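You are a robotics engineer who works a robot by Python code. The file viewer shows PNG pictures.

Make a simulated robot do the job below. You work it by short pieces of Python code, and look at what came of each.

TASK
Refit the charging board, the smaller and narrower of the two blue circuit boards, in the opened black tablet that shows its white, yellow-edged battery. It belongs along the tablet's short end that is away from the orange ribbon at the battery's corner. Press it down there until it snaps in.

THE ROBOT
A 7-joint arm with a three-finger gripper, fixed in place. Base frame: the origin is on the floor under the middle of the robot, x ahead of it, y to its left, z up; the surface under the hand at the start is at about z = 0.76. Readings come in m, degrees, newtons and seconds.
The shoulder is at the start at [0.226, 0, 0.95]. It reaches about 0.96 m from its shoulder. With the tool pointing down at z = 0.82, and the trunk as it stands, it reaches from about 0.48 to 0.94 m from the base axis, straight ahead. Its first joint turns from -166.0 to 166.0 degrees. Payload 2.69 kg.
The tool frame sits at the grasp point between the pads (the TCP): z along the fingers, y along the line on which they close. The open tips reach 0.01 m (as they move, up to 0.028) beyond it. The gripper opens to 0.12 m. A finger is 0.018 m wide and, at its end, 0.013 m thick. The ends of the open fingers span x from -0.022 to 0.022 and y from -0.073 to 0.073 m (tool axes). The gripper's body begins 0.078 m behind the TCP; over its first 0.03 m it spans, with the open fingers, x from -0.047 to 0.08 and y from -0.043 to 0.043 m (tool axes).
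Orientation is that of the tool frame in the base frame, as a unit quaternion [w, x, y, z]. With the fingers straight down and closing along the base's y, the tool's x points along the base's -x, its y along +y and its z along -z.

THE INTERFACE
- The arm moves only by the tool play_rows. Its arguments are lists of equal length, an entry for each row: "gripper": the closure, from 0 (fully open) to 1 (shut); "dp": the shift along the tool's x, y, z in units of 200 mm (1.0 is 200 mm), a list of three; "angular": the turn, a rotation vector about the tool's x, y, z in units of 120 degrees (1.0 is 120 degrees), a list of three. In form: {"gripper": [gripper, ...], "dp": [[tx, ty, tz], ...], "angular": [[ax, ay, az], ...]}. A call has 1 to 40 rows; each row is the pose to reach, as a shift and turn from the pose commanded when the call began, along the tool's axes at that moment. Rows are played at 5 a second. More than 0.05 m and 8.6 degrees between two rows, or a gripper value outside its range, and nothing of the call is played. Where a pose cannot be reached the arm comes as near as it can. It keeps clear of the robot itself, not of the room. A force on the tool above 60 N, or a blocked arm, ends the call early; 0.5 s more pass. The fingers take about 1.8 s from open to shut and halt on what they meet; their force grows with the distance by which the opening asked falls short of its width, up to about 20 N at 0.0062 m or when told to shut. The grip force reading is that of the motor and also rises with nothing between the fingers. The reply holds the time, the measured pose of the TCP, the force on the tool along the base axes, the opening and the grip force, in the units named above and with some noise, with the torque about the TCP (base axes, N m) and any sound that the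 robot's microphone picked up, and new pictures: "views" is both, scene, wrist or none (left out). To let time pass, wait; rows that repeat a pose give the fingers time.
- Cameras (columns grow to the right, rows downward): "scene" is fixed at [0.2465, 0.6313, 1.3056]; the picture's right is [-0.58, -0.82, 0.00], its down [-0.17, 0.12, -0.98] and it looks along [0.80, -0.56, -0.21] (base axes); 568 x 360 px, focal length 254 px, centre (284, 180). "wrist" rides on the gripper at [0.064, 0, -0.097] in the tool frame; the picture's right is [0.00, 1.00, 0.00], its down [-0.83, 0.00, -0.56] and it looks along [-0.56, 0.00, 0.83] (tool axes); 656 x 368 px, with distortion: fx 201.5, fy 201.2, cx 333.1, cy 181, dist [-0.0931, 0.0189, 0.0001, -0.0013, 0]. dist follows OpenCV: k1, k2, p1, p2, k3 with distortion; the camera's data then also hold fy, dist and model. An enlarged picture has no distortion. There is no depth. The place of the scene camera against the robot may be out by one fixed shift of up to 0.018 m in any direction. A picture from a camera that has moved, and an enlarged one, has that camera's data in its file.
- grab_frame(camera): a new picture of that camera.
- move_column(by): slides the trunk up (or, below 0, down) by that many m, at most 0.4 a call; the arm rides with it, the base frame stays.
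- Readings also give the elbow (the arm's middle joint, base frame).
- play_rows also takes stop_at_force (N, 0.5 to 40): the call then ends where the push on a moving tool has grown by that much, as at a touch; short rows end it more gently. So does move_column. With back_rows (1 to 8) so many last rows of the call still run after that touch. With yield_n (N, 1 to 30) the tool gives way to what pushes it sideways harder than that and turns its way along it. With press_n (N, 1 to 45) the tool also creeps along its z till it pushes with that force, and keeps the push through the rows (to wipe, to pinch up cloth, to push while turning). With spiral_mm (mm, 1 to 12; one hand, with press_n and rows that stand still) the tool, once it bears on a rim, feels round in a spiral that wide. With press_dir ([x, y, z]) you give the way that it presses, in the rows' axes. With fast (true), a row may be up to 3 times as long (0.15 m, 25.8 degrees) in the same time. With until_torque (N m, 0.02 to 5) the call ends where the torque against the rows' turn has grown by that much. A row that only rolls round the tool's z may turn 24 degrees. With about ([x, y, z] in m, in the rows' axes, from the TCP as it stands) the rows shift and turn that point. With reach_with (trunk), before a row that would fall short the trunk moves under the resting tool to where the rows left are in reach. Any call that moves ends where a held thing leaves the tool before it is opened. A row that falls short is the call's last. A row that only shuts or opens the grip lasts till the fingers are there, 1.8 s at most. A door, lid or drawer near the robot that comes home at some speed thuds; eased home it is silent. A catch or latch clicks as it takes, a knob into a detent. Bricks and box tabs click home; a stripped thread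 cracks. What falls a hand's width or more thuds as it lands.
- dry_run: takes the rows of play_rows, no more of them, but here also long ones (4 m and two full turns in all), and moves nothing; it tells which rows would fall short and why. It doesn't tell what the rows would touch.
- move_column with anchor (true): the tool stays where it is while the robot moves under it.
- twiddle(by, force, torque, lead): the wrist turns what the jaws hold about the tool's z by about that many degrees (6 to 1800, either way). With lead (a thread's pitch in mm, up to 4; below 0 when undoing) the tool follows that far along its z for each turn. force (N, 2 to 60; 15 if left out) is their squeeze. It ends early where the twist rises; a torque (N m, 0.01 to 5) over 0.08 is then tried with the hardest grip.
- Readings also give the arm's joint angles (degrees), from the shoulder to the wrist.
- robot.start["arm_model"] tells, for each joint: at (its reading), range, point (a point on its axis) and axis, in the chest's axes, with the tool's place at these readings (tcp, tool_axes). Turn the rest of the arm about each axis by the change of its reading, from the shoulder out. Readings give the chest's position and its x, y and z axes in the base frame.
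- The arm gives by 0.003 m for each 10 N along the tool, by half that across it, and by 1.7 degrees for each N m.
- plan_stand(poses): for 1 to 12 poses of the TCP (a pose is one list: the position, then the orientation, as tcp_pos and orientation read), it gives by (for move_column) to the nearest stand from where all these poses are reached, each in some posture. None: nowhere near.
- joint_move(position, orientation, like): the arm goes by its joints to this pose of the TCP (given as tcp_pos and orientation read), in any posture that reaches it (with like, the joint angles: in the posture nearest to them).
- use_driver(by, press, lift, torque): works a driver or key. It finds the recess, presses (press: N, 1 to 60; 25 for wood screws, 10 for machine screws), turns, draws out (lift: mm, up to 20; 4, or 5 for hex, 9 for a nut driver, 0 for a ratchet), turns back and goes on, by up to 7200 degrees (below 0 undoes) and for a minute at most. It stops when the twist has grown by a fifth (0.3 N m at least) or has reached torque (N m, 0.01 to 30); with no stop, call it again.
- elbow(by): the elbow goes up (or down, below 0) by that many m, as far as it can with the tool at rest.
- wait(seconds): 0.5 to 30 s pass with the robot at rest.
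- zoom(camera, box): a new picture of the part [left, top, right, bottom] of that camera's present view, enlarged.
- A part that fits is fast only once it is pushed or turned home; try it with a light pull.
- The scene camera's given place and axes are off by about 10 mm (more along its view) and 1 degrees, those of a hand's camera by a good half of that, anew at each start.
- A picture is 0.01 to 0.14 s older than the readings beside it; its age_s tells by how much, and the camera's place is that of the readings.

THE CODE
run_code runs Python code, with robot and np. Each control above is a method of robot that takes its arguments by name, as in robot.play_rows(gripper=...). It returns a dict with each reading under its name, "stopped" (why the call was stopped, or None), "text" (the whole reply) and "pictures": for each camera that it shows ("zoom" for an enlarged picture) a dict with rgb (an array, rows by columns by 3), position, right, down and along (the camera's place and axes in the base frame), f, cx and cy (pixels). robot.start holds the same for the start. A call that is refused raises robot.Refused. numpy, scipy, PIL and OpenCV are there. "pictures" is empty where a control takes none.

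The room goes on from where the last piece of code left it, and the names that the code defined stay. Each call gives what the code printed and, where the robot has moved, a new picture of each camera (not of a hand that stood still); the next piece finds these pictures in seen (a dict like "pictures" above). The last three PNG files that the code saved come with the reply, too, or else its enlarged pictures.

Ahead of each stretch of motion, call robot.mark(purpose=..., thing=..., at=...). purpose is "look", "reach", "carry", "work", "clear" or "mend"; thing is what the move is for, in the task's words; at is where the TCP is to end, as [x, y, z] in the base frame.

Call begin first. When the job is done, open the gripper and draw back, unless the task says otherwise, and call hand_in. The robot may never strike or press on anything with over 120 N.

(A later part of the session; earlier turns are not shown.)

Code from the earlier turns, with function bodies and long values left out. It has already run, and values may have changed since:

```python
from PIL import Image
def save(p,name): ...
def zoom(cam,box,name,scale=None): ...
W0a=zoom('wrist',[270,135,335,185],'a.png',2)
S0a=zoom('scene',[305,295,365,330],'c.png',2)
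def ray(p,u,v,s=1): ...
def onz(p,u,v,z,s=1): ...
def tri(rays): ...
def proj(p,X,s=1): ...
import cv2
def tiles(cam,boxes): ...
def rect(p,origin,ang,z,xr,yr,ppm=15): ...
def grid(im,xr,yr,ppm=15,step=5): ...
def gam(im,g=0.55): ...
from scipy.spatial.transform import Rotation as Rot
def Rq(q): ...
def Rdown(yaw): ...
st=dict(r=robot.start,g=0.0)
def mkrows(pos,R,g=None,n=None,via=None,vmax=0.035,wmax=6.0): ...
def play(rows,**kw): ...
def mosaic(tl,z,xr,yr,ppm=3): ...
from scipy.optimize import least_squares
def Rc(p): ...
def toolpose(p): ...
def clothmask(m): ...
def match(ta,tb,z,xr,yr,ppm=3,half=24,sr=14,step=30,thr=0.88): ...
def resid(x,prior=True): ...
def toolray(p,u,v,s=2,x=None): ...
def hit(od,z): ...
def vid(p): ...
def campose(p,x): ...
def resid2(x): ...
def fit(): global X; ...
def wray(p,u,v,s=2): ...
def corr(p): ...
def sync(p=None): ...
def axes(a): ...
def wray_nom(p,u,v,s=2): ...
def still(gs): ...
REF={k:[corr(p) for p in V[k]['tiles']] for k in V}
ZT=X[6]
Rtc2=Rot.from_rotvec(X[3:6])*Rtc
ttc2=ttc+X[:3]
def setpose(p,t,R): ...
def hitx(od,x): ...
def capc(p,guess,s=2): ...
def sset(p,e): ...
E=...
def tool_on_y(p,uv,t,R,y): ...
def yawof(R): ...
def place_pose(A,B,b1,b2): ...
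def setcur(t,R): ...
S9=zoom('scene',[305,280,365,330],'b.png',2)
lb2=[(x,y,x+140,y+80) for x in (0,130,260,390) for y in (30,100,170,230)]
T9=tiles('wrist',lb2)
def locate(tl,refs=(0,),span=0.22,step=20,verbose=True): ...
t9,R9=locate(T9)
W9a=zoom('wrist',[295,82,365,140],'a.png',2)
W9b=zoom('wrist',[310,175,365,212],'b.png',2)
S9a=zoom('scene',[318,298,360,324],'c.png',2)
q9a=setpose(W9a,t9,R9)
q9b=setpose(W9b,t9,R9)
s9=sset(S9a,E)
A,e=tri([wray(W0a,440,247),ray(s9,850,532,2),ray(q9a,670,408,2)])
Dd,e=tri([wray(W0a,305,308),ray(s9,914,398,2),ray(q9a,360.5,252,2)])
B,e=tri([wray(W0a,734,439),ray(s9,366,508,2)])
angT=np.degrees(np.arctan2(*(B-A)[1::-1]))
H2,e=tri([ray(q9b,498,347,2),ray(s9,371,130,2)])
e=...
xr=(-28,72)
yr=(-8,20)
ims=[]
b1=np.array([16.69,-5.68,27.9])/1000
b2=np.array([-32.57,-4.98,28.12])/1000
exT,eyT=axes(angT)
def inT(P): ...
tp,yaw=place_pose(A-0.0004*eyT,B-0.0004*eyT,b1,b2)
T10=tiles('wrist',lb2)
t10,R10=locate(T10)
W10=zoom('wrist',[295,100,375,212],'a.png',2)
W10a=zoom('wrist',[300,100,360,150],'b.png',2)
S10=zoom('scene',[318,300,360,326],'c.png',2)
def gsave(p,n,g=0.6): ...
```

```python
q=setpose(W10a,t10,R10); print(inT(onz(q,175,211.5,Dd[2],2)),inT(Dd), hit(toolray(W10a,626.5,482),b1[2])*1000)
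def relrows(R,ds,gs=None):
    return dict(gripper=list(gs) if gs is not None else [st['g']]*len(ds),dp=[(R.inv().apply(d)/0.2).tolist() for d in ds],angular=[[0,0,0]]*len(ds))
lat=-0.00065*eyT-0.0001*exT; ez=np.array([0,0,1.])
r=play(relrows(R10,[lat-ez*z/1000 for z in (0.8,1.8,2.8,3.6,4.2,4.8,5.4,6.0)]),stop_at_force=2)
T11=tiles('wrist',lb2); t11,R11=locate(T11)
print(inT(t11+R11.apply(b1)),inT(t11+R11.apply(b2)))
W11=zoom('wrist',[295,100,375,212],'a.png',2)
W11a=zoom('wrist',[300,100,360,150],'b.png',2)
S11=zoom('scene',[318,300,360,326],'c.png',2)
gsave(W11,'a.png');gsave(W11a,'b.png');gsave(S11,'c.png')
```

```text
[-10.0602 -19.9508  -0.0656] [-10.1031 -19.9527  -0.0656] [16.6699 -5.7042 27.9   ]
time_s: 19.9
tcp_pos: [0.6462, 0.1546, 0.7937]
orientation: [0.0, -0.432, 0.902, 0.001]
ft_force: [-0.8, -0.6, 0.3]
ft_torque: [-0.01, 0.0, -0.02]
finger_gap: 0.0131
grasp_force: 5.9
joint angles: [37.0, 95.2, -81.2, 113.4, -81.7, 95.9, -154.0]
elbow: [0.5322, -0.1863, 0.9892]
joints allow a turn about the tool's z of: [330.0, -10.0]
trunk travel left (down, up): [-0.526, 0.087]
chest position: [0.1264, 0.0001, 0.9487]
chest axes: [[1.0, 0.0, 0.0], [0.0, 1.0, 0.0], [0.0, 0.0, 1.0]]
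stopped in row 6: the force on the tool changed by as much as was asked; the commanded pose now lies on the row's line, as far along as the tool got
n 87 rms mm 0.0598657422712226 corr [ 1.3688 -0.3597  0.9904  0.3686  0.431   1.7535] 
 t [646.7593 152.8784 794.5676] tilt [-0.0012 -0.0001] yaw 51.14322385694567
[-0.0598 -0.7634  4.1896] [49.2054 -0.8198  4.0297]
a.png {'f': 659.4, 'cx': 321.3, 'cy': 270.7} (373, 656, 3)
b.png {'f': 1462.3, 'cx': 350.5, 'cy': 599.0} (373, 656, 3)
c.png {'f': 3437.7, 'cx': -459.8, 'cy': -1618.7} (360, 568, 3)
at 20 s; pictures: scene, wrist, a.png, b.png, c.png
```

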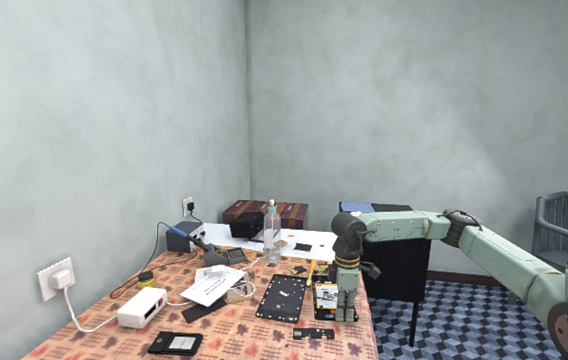

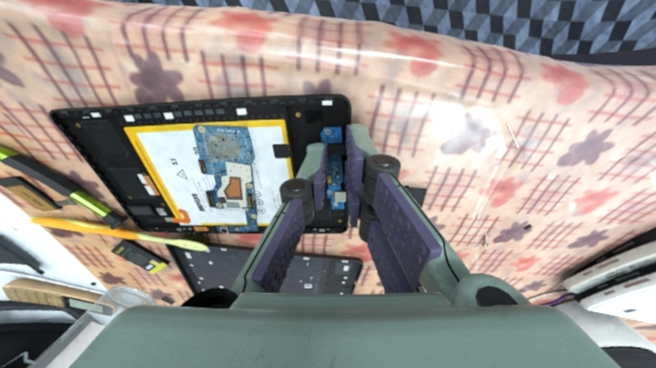

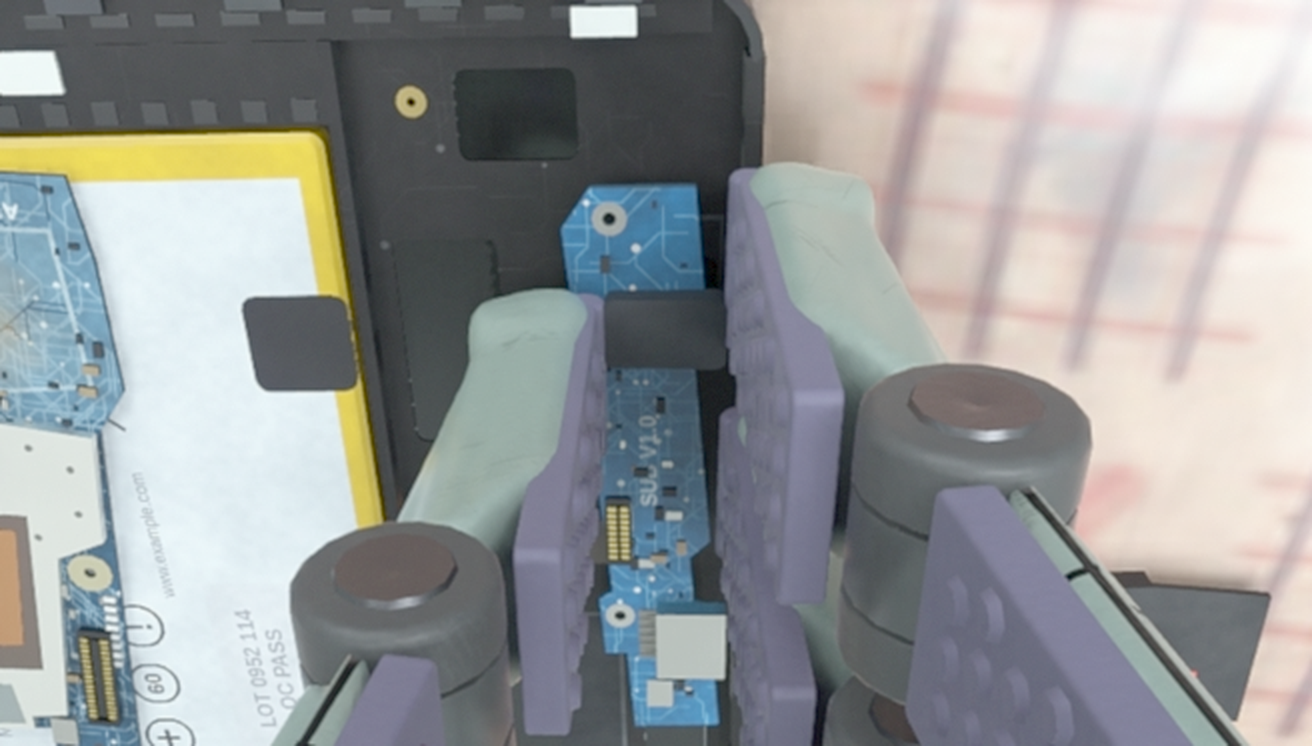

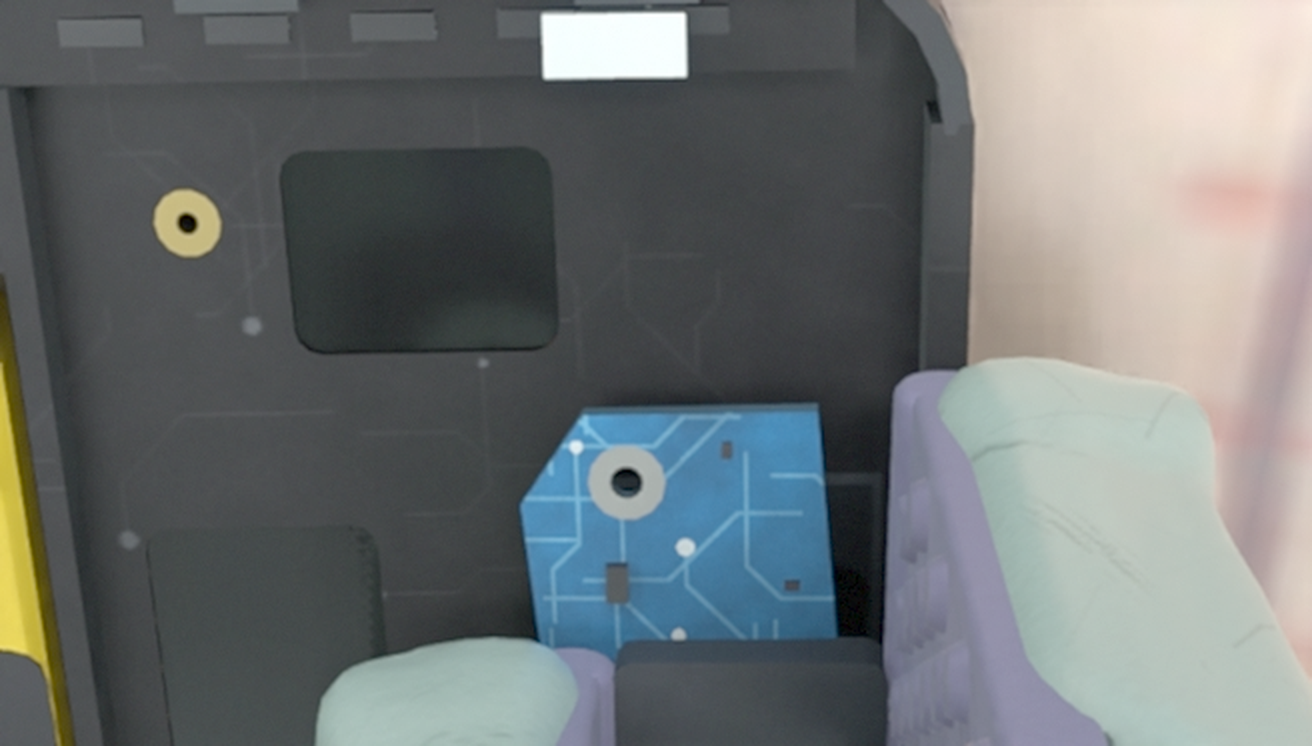

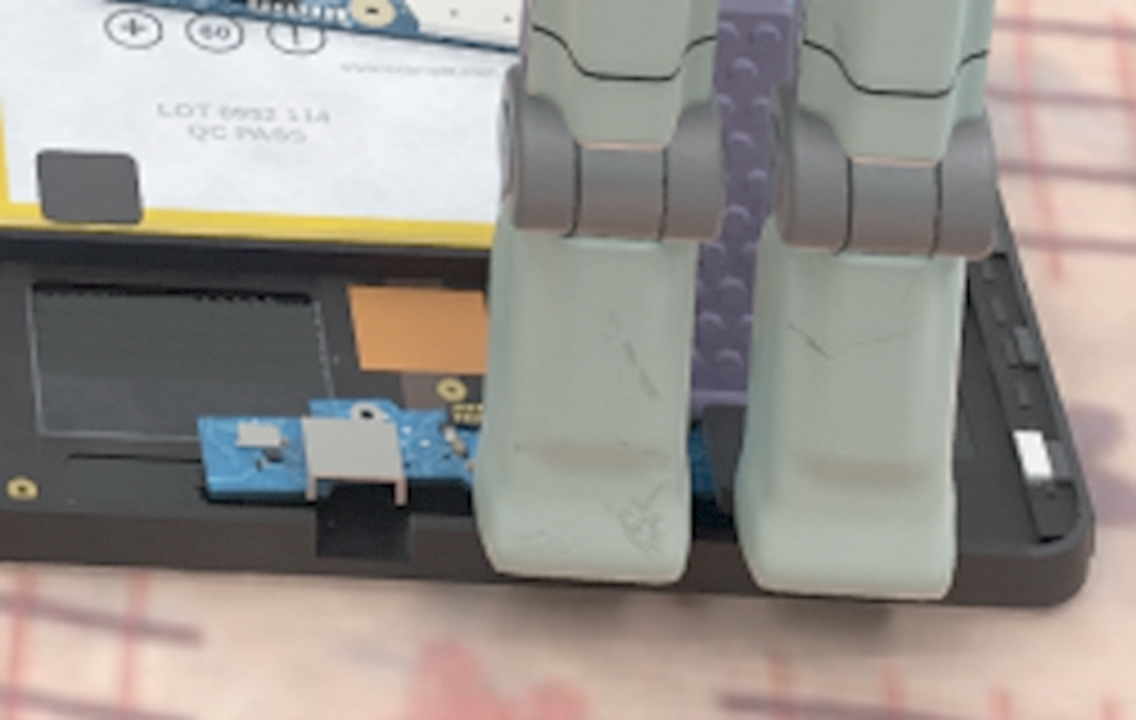

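```python
def boss(p,P,s=1,rad=0.0024):
    # centroid of the brass ring near P, measured in a rectified patch
    im=rect(p,P,angT,P[2],(-4,4),(-4,4),20).astype(float); y=im[...,0]+im[...,1]-2*im[...,2]+0.3*im[...,0]
    k=(y>0.5*(np.percentile(y,97)+np.percentile(y,30))).astype(np.uint8)
    cs,_=cv2.findContours(k,cv2.RETR_EXTERNAL,cv2.CHAIN_APPROX_NONE); best=None
    for c in cs:
        m=cv2.moments(c)
        if m['m00']<1000: continue
        xy=np.array([m['m10']/m['m00']/20-4,4-m['m01']/m['m00']/20])
        if best is None or np.linalg.norm(xy)<np.linalg.norm(best[0]): best=(xy,m['m00']/400)
    return (inT(P)[:2]+best[0],round(best[1],1)) if best else None
def fromT(x,y,z=0): return A+(x*exT+y*eyT+z*ez)/1000
BO={'C':fromT(85.3,7.2),'F':fromT(39.8,-10),'D':fromT(-10.1,-19.95)}
S11b=robot.zoom(camera='scene',box=[305,272,365,322])['pictures']['zoom']
for k in 'CF': print(k,[boss(sset(p,E),BO[k]) for p in (S0a,S9,S10,S11,S11b)])
print('D',boss(setpose(W10a,t10,R10),BO['D']),boss(setpose(W11a,t11,R11),BO['D']))
def shiftT(pa,pb,x,y,z,h=8):
    a=rect(pa,fromT(x,y),angT,A[2]+z/1000,(-h,h),(-h,h),10)[...,1].astype(np.float32); b=rect(pb,fromT(x,y),angT,A[2]+z/1000,(-h-3,h+3),(-h-3,h+3),10)[...,1].astype(np.float32)
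    res=cv2.matchTemplate(b,a,cv2.TM_CCOEFF_NORMED); _,mx,_,(i,j)=cv2.minMaxLoc(res); return (i-30)/10,-(j-30)/10,round(mx,2)
for x,y,z in[(78,-38,3),(60,-60,3),(70,-130,3),(-18,0,3),(80,-165,3)]:
    print(x,y,shiftT(sset(S9,E),sset(S11b,E),x,y,z,5 if x<0 else 8))
```

```text
C [(array([85.4684,  7.4057]), 6.7), (array([85.5029,  7.2957]), 7.3), (array([85.4158,  7.3122]), 6.2), (array([84.9053,  7.5127]), 6.3), (array([84.9519,  7.5037]), 7.3)]
F [(array([ 39.8305, -13.0468]), 14.3), (array([39.7967, -9.7922]), 4.2), (array([ 39.8064, -13.0835]), 13.8), (array([39.2818, -9.6185]), 5.0), (array([39.285 , -9.6039]), 3.6)]
D (array([-10.0779, -19.9646]), 6.4) (array([-10.5403, -19.9681]), 6.4)
78 -38 (-0.4, 0.2, 1.0)
60 -60 (-0.4, 0.2, 0.99)
70 -130 (-0.2, 0.1, 1.0)
-18 0 (-0.5, 0.0, 0.99)
80 -165 (0.0, 0.5, 0.75)
at 20 s; pictures: 223_zoom.png
```

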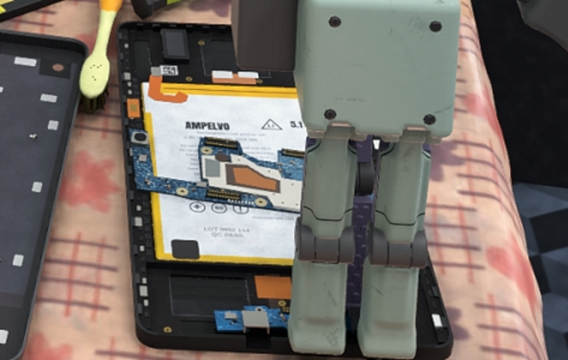

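```python
A0=A.copy(); A=fromT(-0.5,0.03); angT+=0.12; exT,eyT=axes(angT); B=fromT(49.21,0)
BO={'C':fromT(85.45,7.3),'F':fromT(39.8,-9.8),'D':fromT(-10.08,-19.96)}
d=-0.00045*exT+0.00045*eyT+0.0002*ez
r=play(relrows(R11,[d,d]))
T12=tiles('wrist',lb2); t12,R12=locate(T12)
print(inT(t12+R12.apply(b1)),inT(t12+R12.apply(b2)))
W12a=zoom('wrist',[300,100,360,150],'b.png',2)
S12=zoom('scene',[316,300,360,326],'c.png',2)
gsave(W12a,'b.png');gsave(S12,'c.png')
print(boss(setpose(W12a,t12,R12),BO['D']),boss(sset(S12,E),BO['C']))
```

```text
time_s: 20.3
tcp_pos: [0.6451, 0.1525, 0.7936]
orientation: [0.0, -0.432, 0.902, 0.001]
ft_force: [-0.5, 0.1, -0.3]
ft_torque: [-0.01, 0.02, -0.02]
finger_gap: 0.0131
grasp_force: 6.1
joint angles: [37.2, 95.2, -81.2, 113.6, -81.7, 95.8, -153.9]
elbow: [0.532, -0.1896, 0.9839]
joints allow a turn about the tool's z of: [330.0, -10.0]
trunk travel left (down, up): [-0.526, 0.087]
chest position: [0.1264, 0.0001, 0.9487]
chest axes: [[1.0, 0.0, 0.0], [0.0, 1.0, 0.0], [0.0, 0.0, 1.0]]
n 112 rms mm 0.06333639932231418 corr [-0.1863 -0.2214  0.7993 -1.2237 -0.1619 -0.878 ] 
 t [646.1915 152.0132 794.5818] tilt [-0.002  -0.0003] yaw 51.134587300039996
[-0.5721 -0.8823  4.1923] [48.693  -1.0493  4.0708]
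b.png {'f': 1462.3, 'cx': 350.5, 'cy': 599.0} (373, 656, 3)
c.png {'f': 3281.4, 'cx': -413.1, 'cy': -1536.9} (360, 568, 3)
(array([-10.0773, -19.984 ]), 6.4) (array([85.4234,  7.5475]), 6.2)
at 20 s; pictures: scene, wrist, b.png, c.png
```

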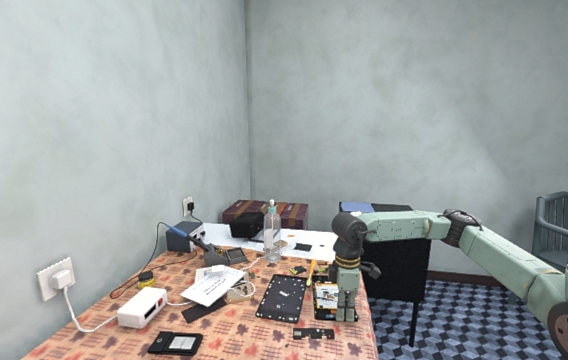

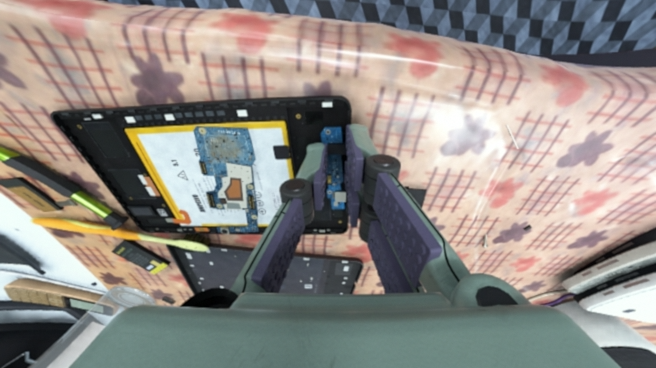

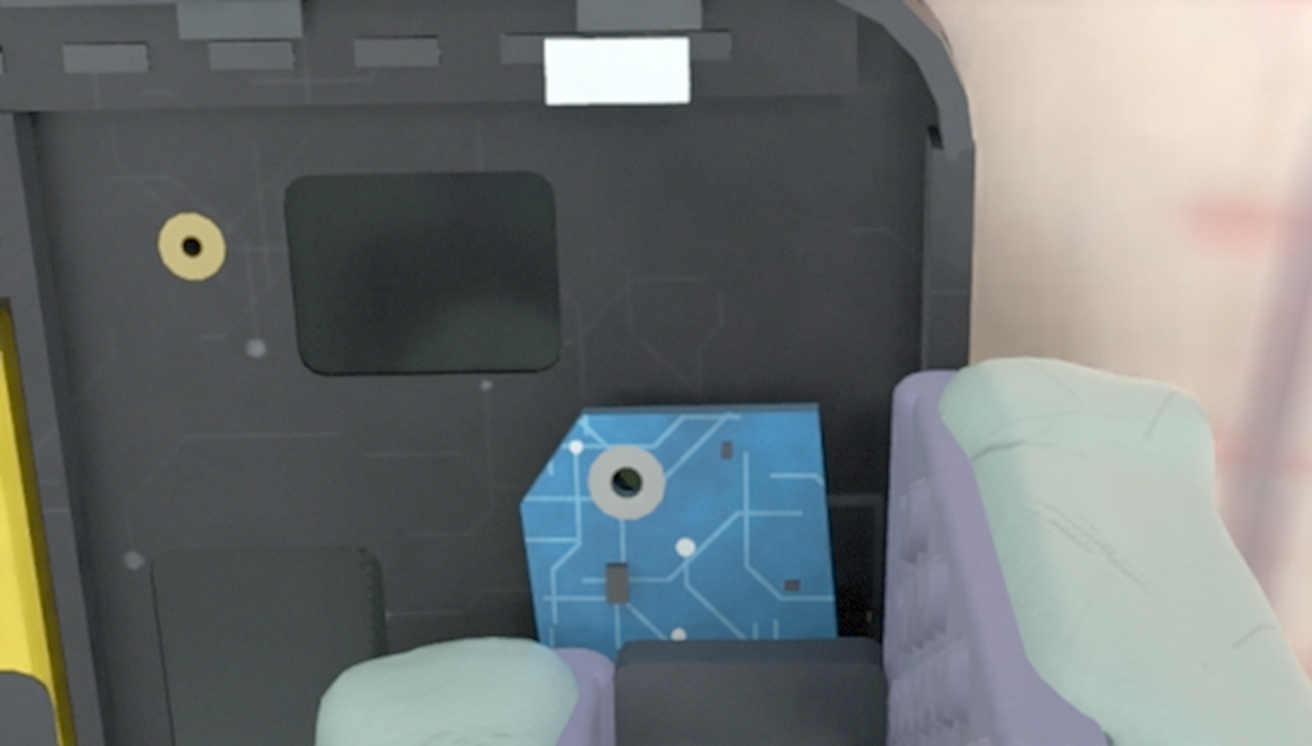

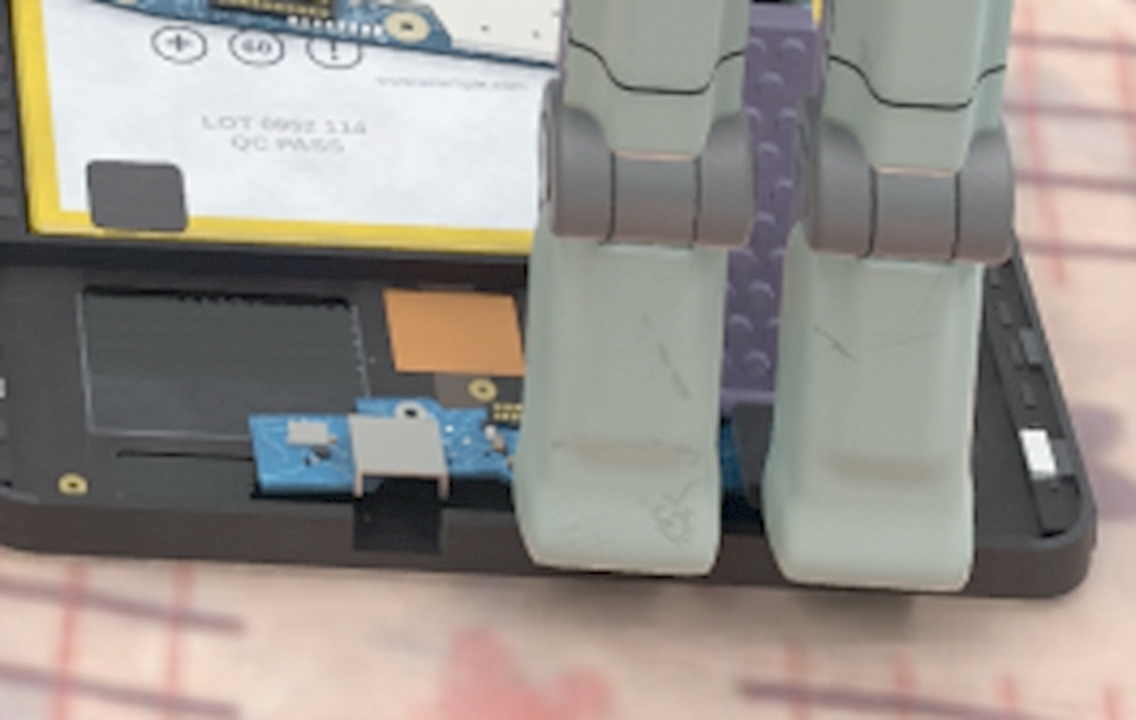

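```python
d=0.0004*exT+0.00065*eyT+0.0001*ez
r=play(relrows(R12,[d,d]))
T13=tiles('wrist',lb2); t13,R13=locate(T13)
print(inT(t13+R13.apply(b1)),inT(t13+R13.apply(b2)))
W13a=zoom('wrist',[300,100,360,150],'b.png',2)
S13=zoom('scene',[316,300,360,326],'c.png',2)
gsave(W13a,'b.png');gsave(S13,'c.png')
print(boss(setpose(W13a,t13,R13),BO['D']),boss(sset(S13,E),BO['C']))
```

```text
time_s: 20.8
tcp_pos: [0.6458, 0.1527, 0.7948]
orientation: [0.0, -0.432, 0.902, 0.001]
ft_force: [0.2, 0.2, -0.7]
ft_torque: [-0.04, -0.01, 0.02]
finger_gap: 0.0131
grasp_force: 6.0
joint angles: [37.2, 95.2, -81.2, 113.7, -81.7, 95.8, -153.8]
elbow: [0.5321, -0.1896, 0.9848]
joints allow a turn about the tool's z of: [330.0, -10.0]
trunk travel left (down, up): [-0.526, 0.087]
chest position: [0.1264, 0.0001, 0.9488]
chest axes: [[1.0, 0.0, 0.0], [0.0, 1.0, 0.0], [0.0, 0.0, 1.0]]
n 110 rms mm 0.07211106315651712 corr [0.2043 0.2922 1.4823 0.3402 0.0344 2.3466] 
 t [645.3246 152.6459 794.5799] tilt [-0.0018 -0.0002] yaw 51.146616275459394
[-0.6099  0.1914  4.1935] [48.6551  0.0347  4.0605]
b.png {'f': 1462.3, 'cx': 350.5, 'cy': 599.0} (373, 656, 3)
c.png {'f': 3281.4, 'cx': -413.1, 'cy': -1536.9} (360, 568, 3)
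(array([-10.0769, -19.9774]), 6.4) (array([85.4296,  7.5496]), 6.3)
at 21 s; pictures: scene, wrist, b.png, c.png
```

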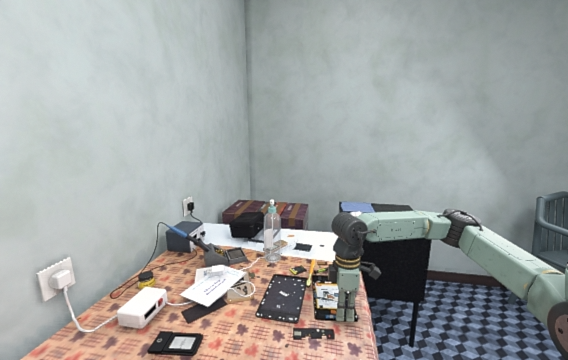

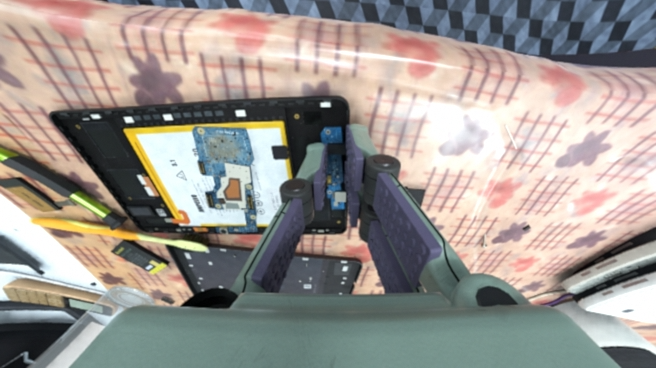

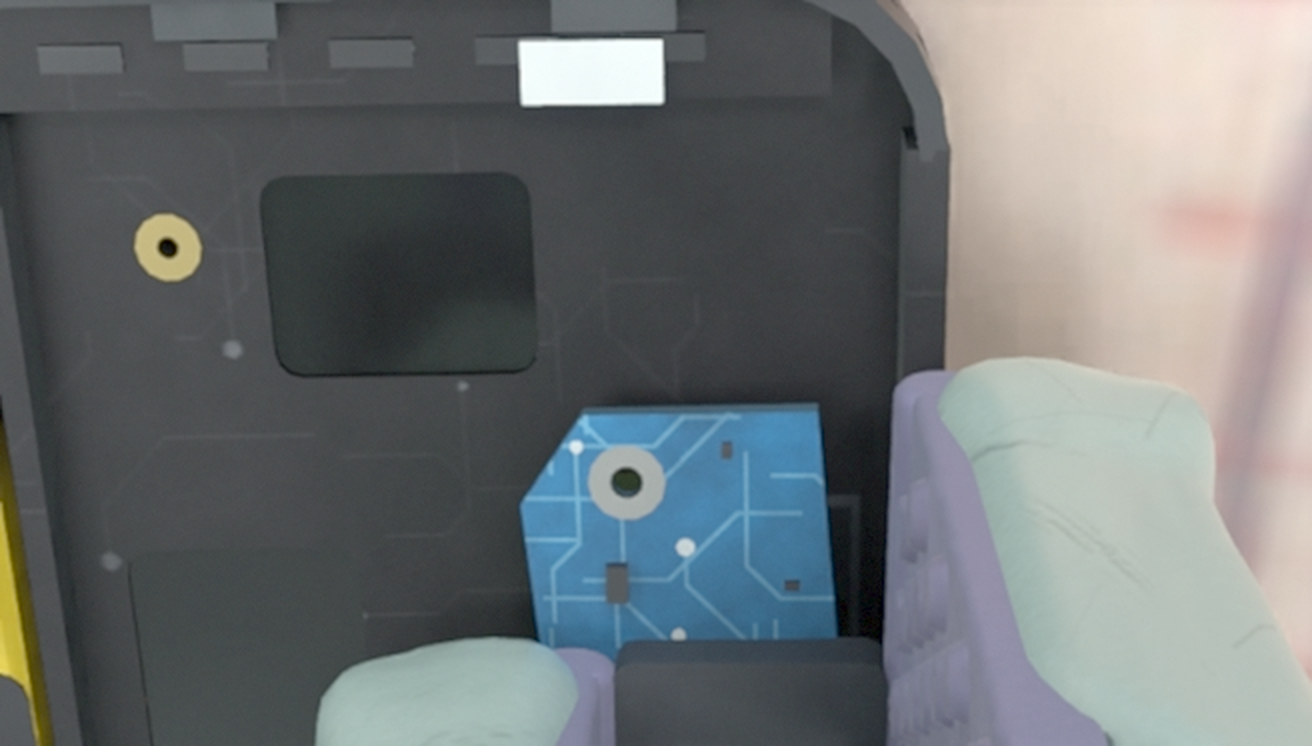

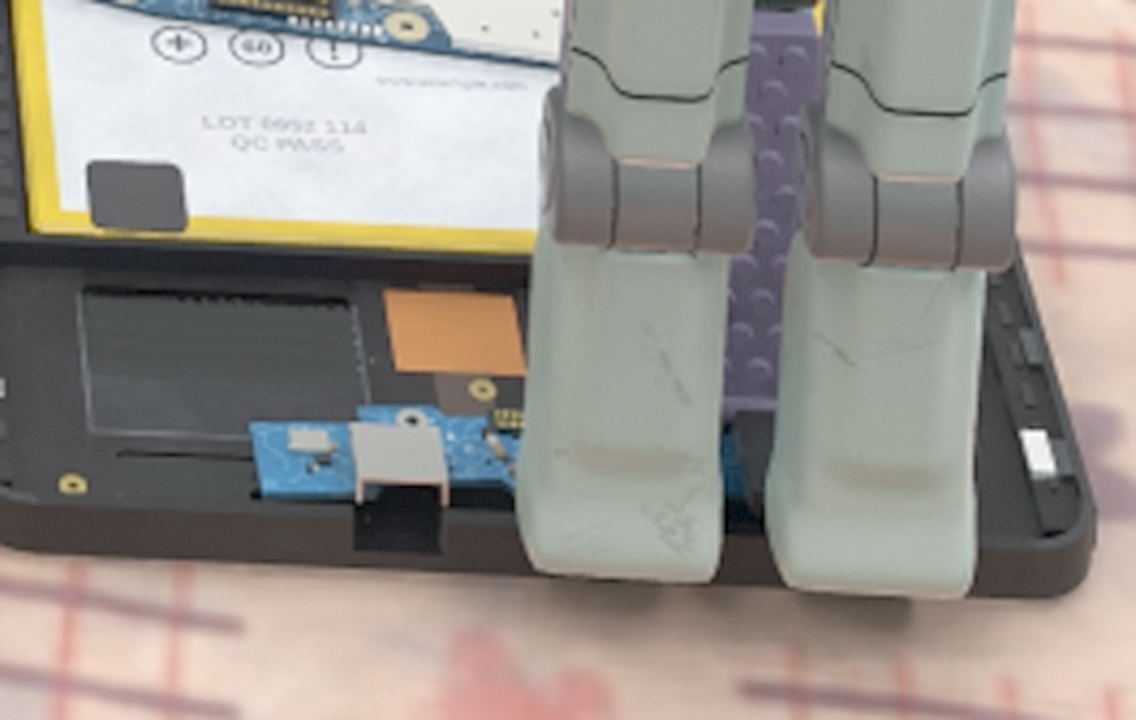

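```python
d=0.00045*exT-0.0003*eyT
r=play(relrows(R13,[d]))
T14=tiles('wrist',lb2); t14,R14=locate(T14)
print(inT(t14+R14.apply(b1)),inT(t14+R14.apply(b2)))
W14a=zoom('wrist',[315,178,360,208],'b.png',2)
S14=zoom('scene',[316,300,360,326],'c.png',2)
gsave(W14a,'b.png',0.5);gsave(S14,'c.png')
print(boss(sset(S14,E),BO['C']))
```

```text
time_s: 21.2
tcp_pos: [0.6455, 0.1533, 0.793]
orientation: [0.0, -0.432, 0.902, 0.001]
ft_force: [-0.5, 0.4, -0.6]
ft_torque: [-0.04, 0.03, -0.01]
finger_gap: 0.0131
grasp_force: 5.5
joint angles: [37.0, 95.3, -81.2, 113.5, -81.7, 95.8, -153.8]
elbow: [0.534, -0.1887, 0.9872]
joints allow a turn about the tool's z of: [330.0, -10.0]
trunk travel left (down, up): [-0.526, 0.087]
chest position: [0.1264, 0.0001, 0.9488]
chest axes: [[1.0, 0.0, 0.0], [0.0, 1.0, -0.0001], [0.0, 0.0001, 1.0]]
n 114 rms mm 0.09187967207593851 corr [ 0.4332 -0.5012 -0.2345 -0.8523 -1.0021  0.1047] 
 t [645.9107 153.548  794.5623] tilt [-0.0015  0.0001] yaw 51.141141515816116
[0.4537 0.2909 4.1792] [49.7187  0.1296  4.0323]
b.png {'f': 2493.4, 'cx': 272.9, 'cy': 37.3} (373, 656, 3)
c.png {'f': 3281.4, 'cx': -413.1, 'cy': -1536.9} (360, 568, 3)
(array([85.4247,  7.5471]), 6.3)
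at 21 s; pictures: scene, wrist, b.png, c.png
```

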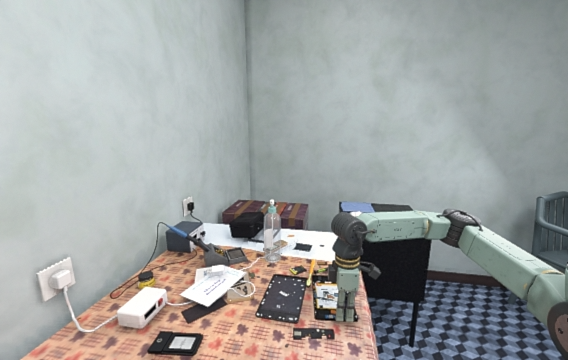

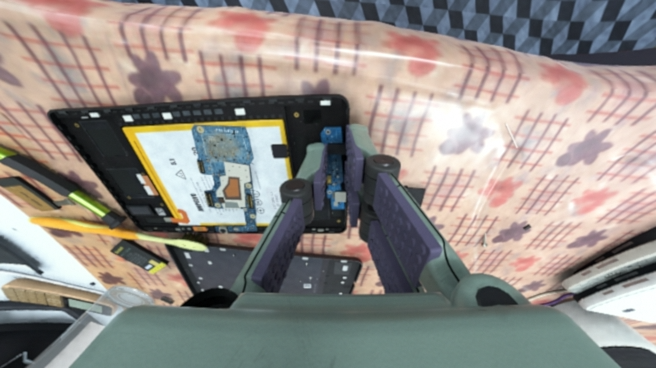

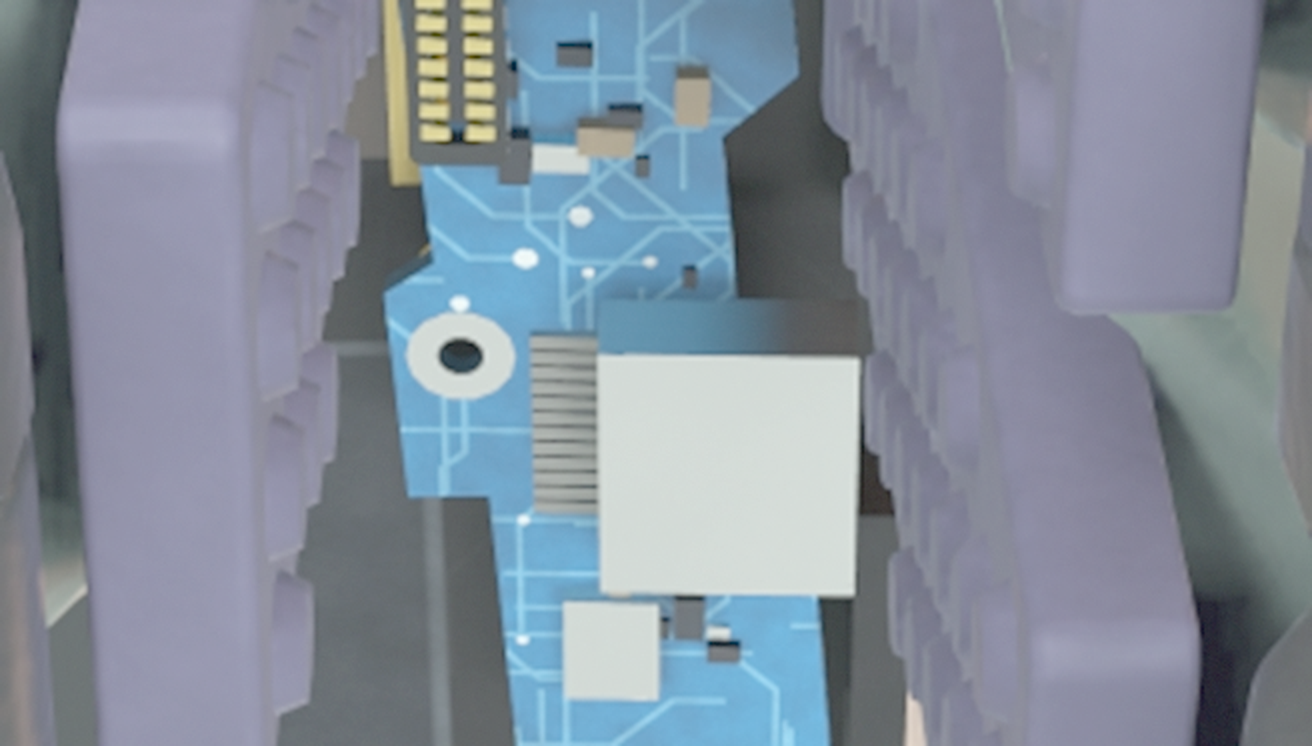

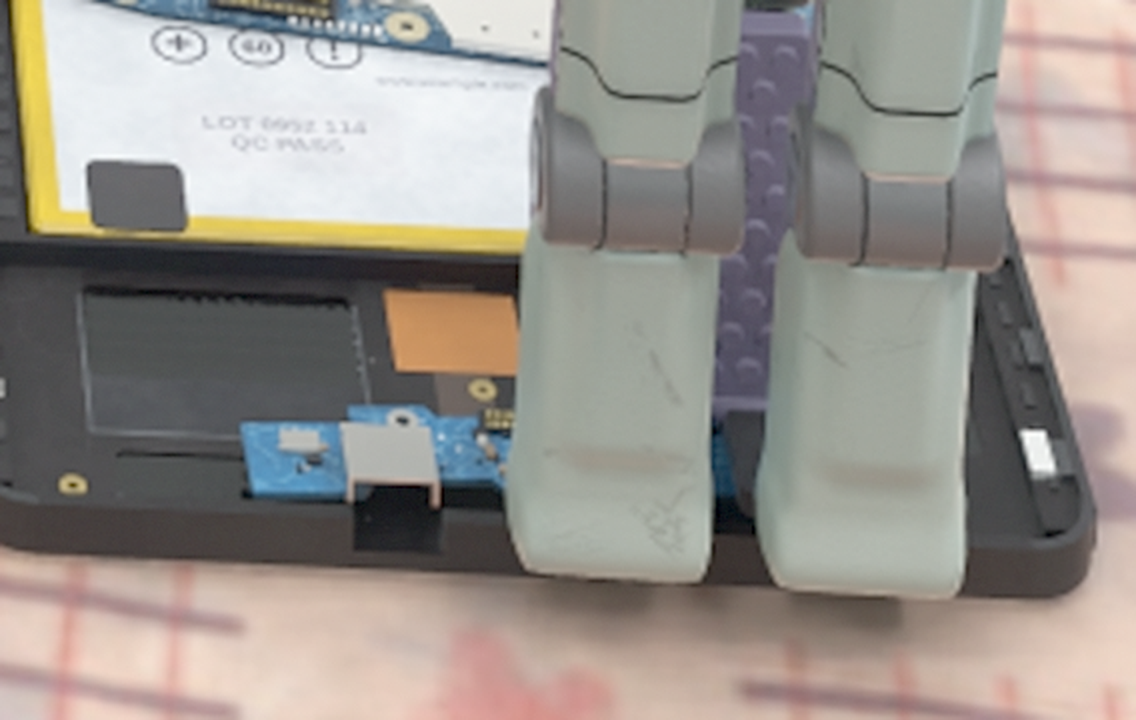

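```python
q=setpose(W14a,t14,R14)
g=W14a['rgb'].astype(float).mean(2)
for v in (320,340,360): print(v,np.round(g[v-3:v+4,408:435].mean(0)))
for uv in [(851,680),(875,515),(906,720)]: print('wall',inT(onz(q,*uv,A[2]+0.0035,2)))
for uv in [(858,357),(854,595)]: print('usb',inT(onz(q,*uv,A[2]+0.0071,2)))
xr=(38,68);yr=(-5,18)
Image.fromarray(np.hstack([grid(gam(rect(q,A,angT,A[2]+z,xr,yr,22),0.45),xr,yr,22) for z in (0.0035,0.0071)])).save('a.png')
```

```text
320 [126. 113.  79.  44.  24.  18.  19.  20.  21.  20.  20.  20.  19.  19.
  18.  17.  19.  24.  32.  39.  42.  42.  41.  41.  42.  42.  42.]
340 [124. 124. 122. 102.  65.  33.  20.  21.  21.  21.  21.  21.  20.  21.
  20.  18.  21.  29.  38.  42.  44.  44.  43.  43.  43.  43.  43.]
360 [129. 130. 130. 128. 119.  92.  55.  27.  22.  23.  23.  22.  23.  25.
  28.  30.  32.  37.  41.  42.  42.  42.  42.  42.  41.  42.  41.]
wall [63.8946 12.7852  3.5   ]
wall [56.8665 13.4403  3.5   ]
wall [65.6723 14.6625  3.5   ]
usb [47.7137 12.5468  7.1   ]
usb [57.2412 12.5979  7.1   ]
at 21 s; pictures: a.png
```

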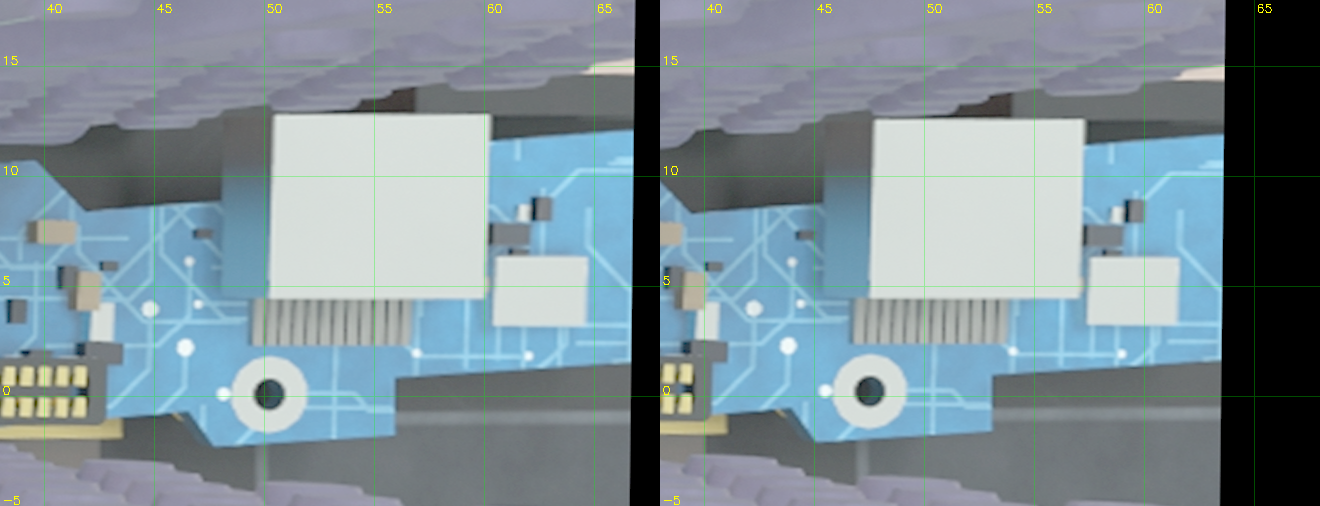

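```python
r=play(still([0.86,0.86]))
T15=tiles('wrist',lb2); t15,R15=locate(T15)
W15=zoom('wrist',[295,100,375,212],'a.png',2)
W15a=zoom('wrist',[300,100,360,150],'b.png',2)
W15b=robot.zoom(camera='wrist',box=[315,175,360,205])['pictures']['zoom']
S15=zoom('scene',[316,300,360,326],'c.png',2)
gsave(W15,'a.png');gsave(W15a,'b.png');gsave(S15,'c.png')
print(boss(setpose(W15a,t15,R15),BO['D']),boss(sset(S15,E),BO['C']))
```

```text
time_s: 22.0
tcp_pos: [0.6459, 0.153, 0.7932]
orientation: [0.0, -0.432, 0.902, 0.001]
ft_force: [-0.3, 0.2, 0.1]
mean force: [0.2, 0.0, 0.45]
ft_torque: [0.0, -0.03, -0.05]
finger_gap: 0.0164
grasp_force: 0.1
joint angles: [37.0, 95.3, -81.2, 113.5, -81.7, 95.8, -153.9]
elbow: [0.534, -0.1887, 0.9872]
joints allow a turn about the tool's z of: [330.0, -10.0]
trunk travel left (down, up): [-0.526, 0.087]
chest position: [0.1264, 0.0001, 0.9488]
chest axes: [[1.0, 0.0, 0.0], [0.0, 1.0, 0.0], [0.0, 0.0, 1.0]]
n 104 rms mm 0.08914079257398924 corr [ 0.4503 -0.511  -0.2228 -0.8946 -0.9467  0.1302] 
 t [646.2828 153.3266 794.7908] tilt [-0.0017 -0.0004] yaw 51.13697604688459
a.png {'f': 659.4, 'cx': 321.3, 'cy': 270.7} (373, 656, 3)
b.png {'f': 1462.3, 'cx': 350.5, 'cy': 599.0} (373, 656, 3)
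c.png {'f': 3281.4, 'cx': -413.1, 'cy': -1536.9} (360, 568, 3)
(array([-10.0668, -19.8131]), 6.4) (array([85.4247,  7.7097]), 6.3)
at 22 s; pictures: scene, wrist, a.png, b.png, c.png
```

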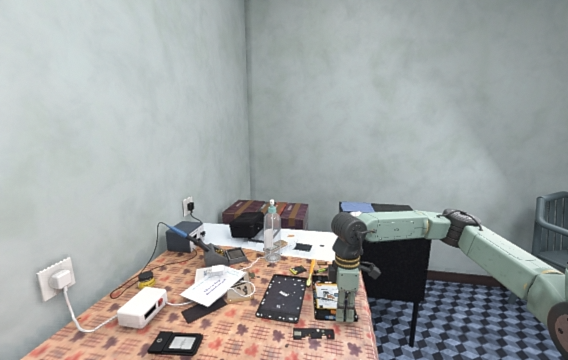

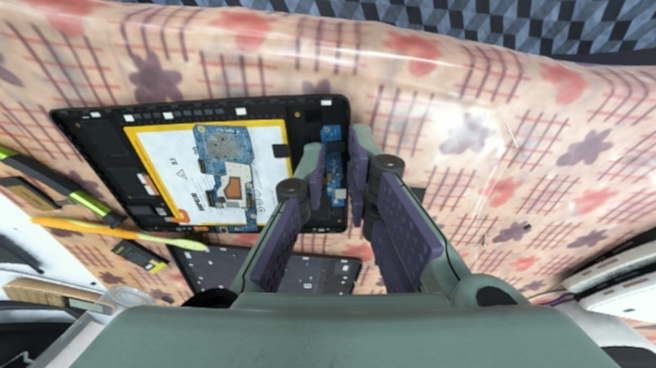

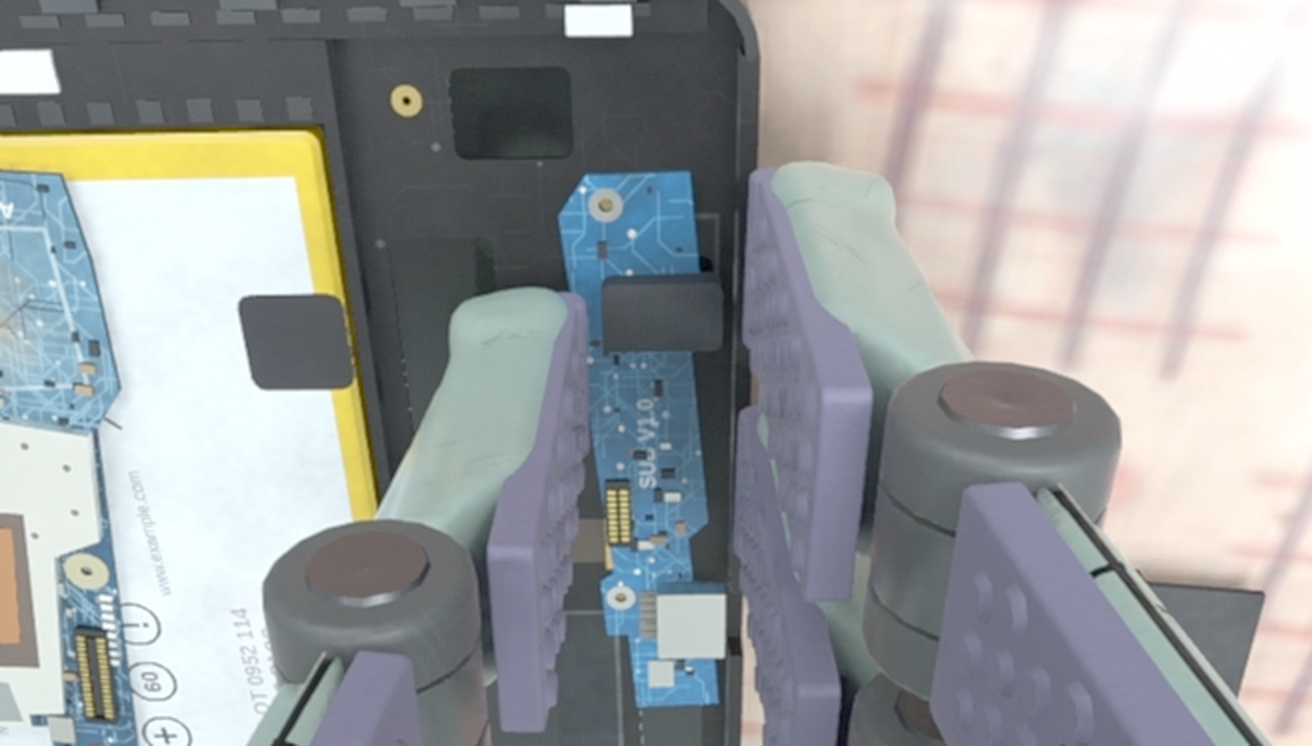

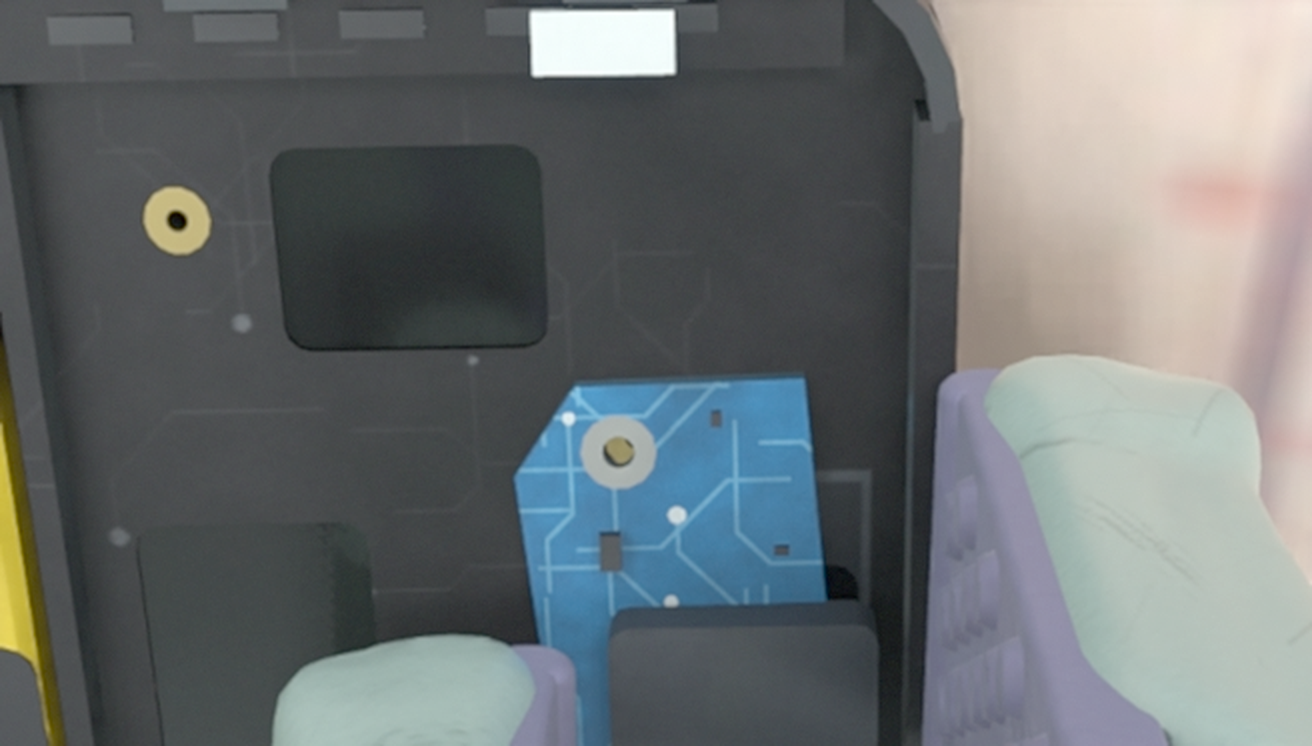

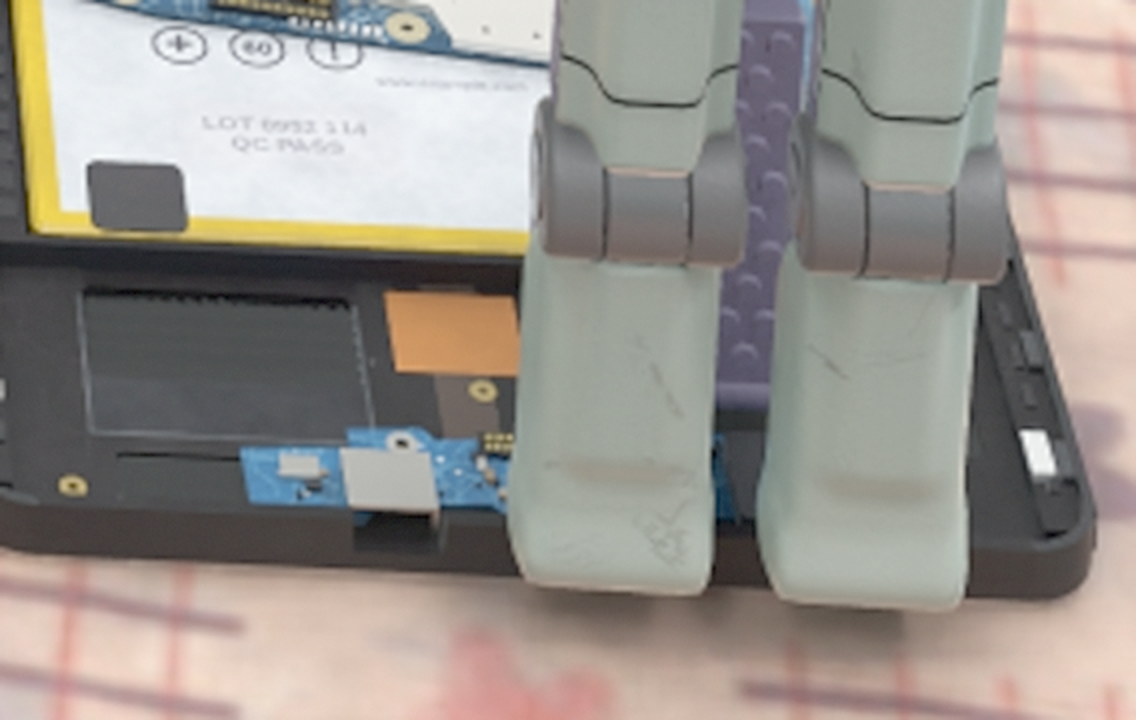

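```python
A=fromT(0,0.16); angT+=0.1; exT,eyT=axes(angT); B=fromT(49.21,0)
print(boss(setpose(W15a,t15,R15),fromT(-10,-20)),boss(sset(S15,E),fromT(85.4,7.4)))
q=setpose(W15,t15,R15); qa=setpose(W15a,t15,R15); s15=sset(S15,E)
P,e=tri([ray(q,620.5,597,2),ray(s15,401,442,2)]); print('h2',inT(P),e)
print('h1',inT(onz(qa,618,451.5,P[2],2)))
for nm,w,s_ in [('end inner',(636,706),(241,448)),('usb back l',(657,658),(341,449)),('usb fr r',(725,594),(438,514))]:
    P,e=tri([ray(q,*w,2),ray(s15,*s_,2)]); print(nm,inT(P),e[0]*1000)
gsave(W15b,'a.png')
```

```text
(array([-10.1044, -19.9566]), 6.4) (array([85.4375,  7.4   ]), 6.3)
h2 [49.6594 -0.6114  0.6178] [np.float64(4.393291698961531e-05), np.float64(4.3932916989437656e-05)]
h1 [ 0.4492 -0.8254  0.6178]
end inner [67.0892  1.021   0.4666] 0.22568746678667828
usb back l [56.8     3.8728  3.3779] 0.25746805690669794
usb fr r [47.4526 12.1311  2.9378] 0.2697874414866205
at 22 s; pictures: a.png
```

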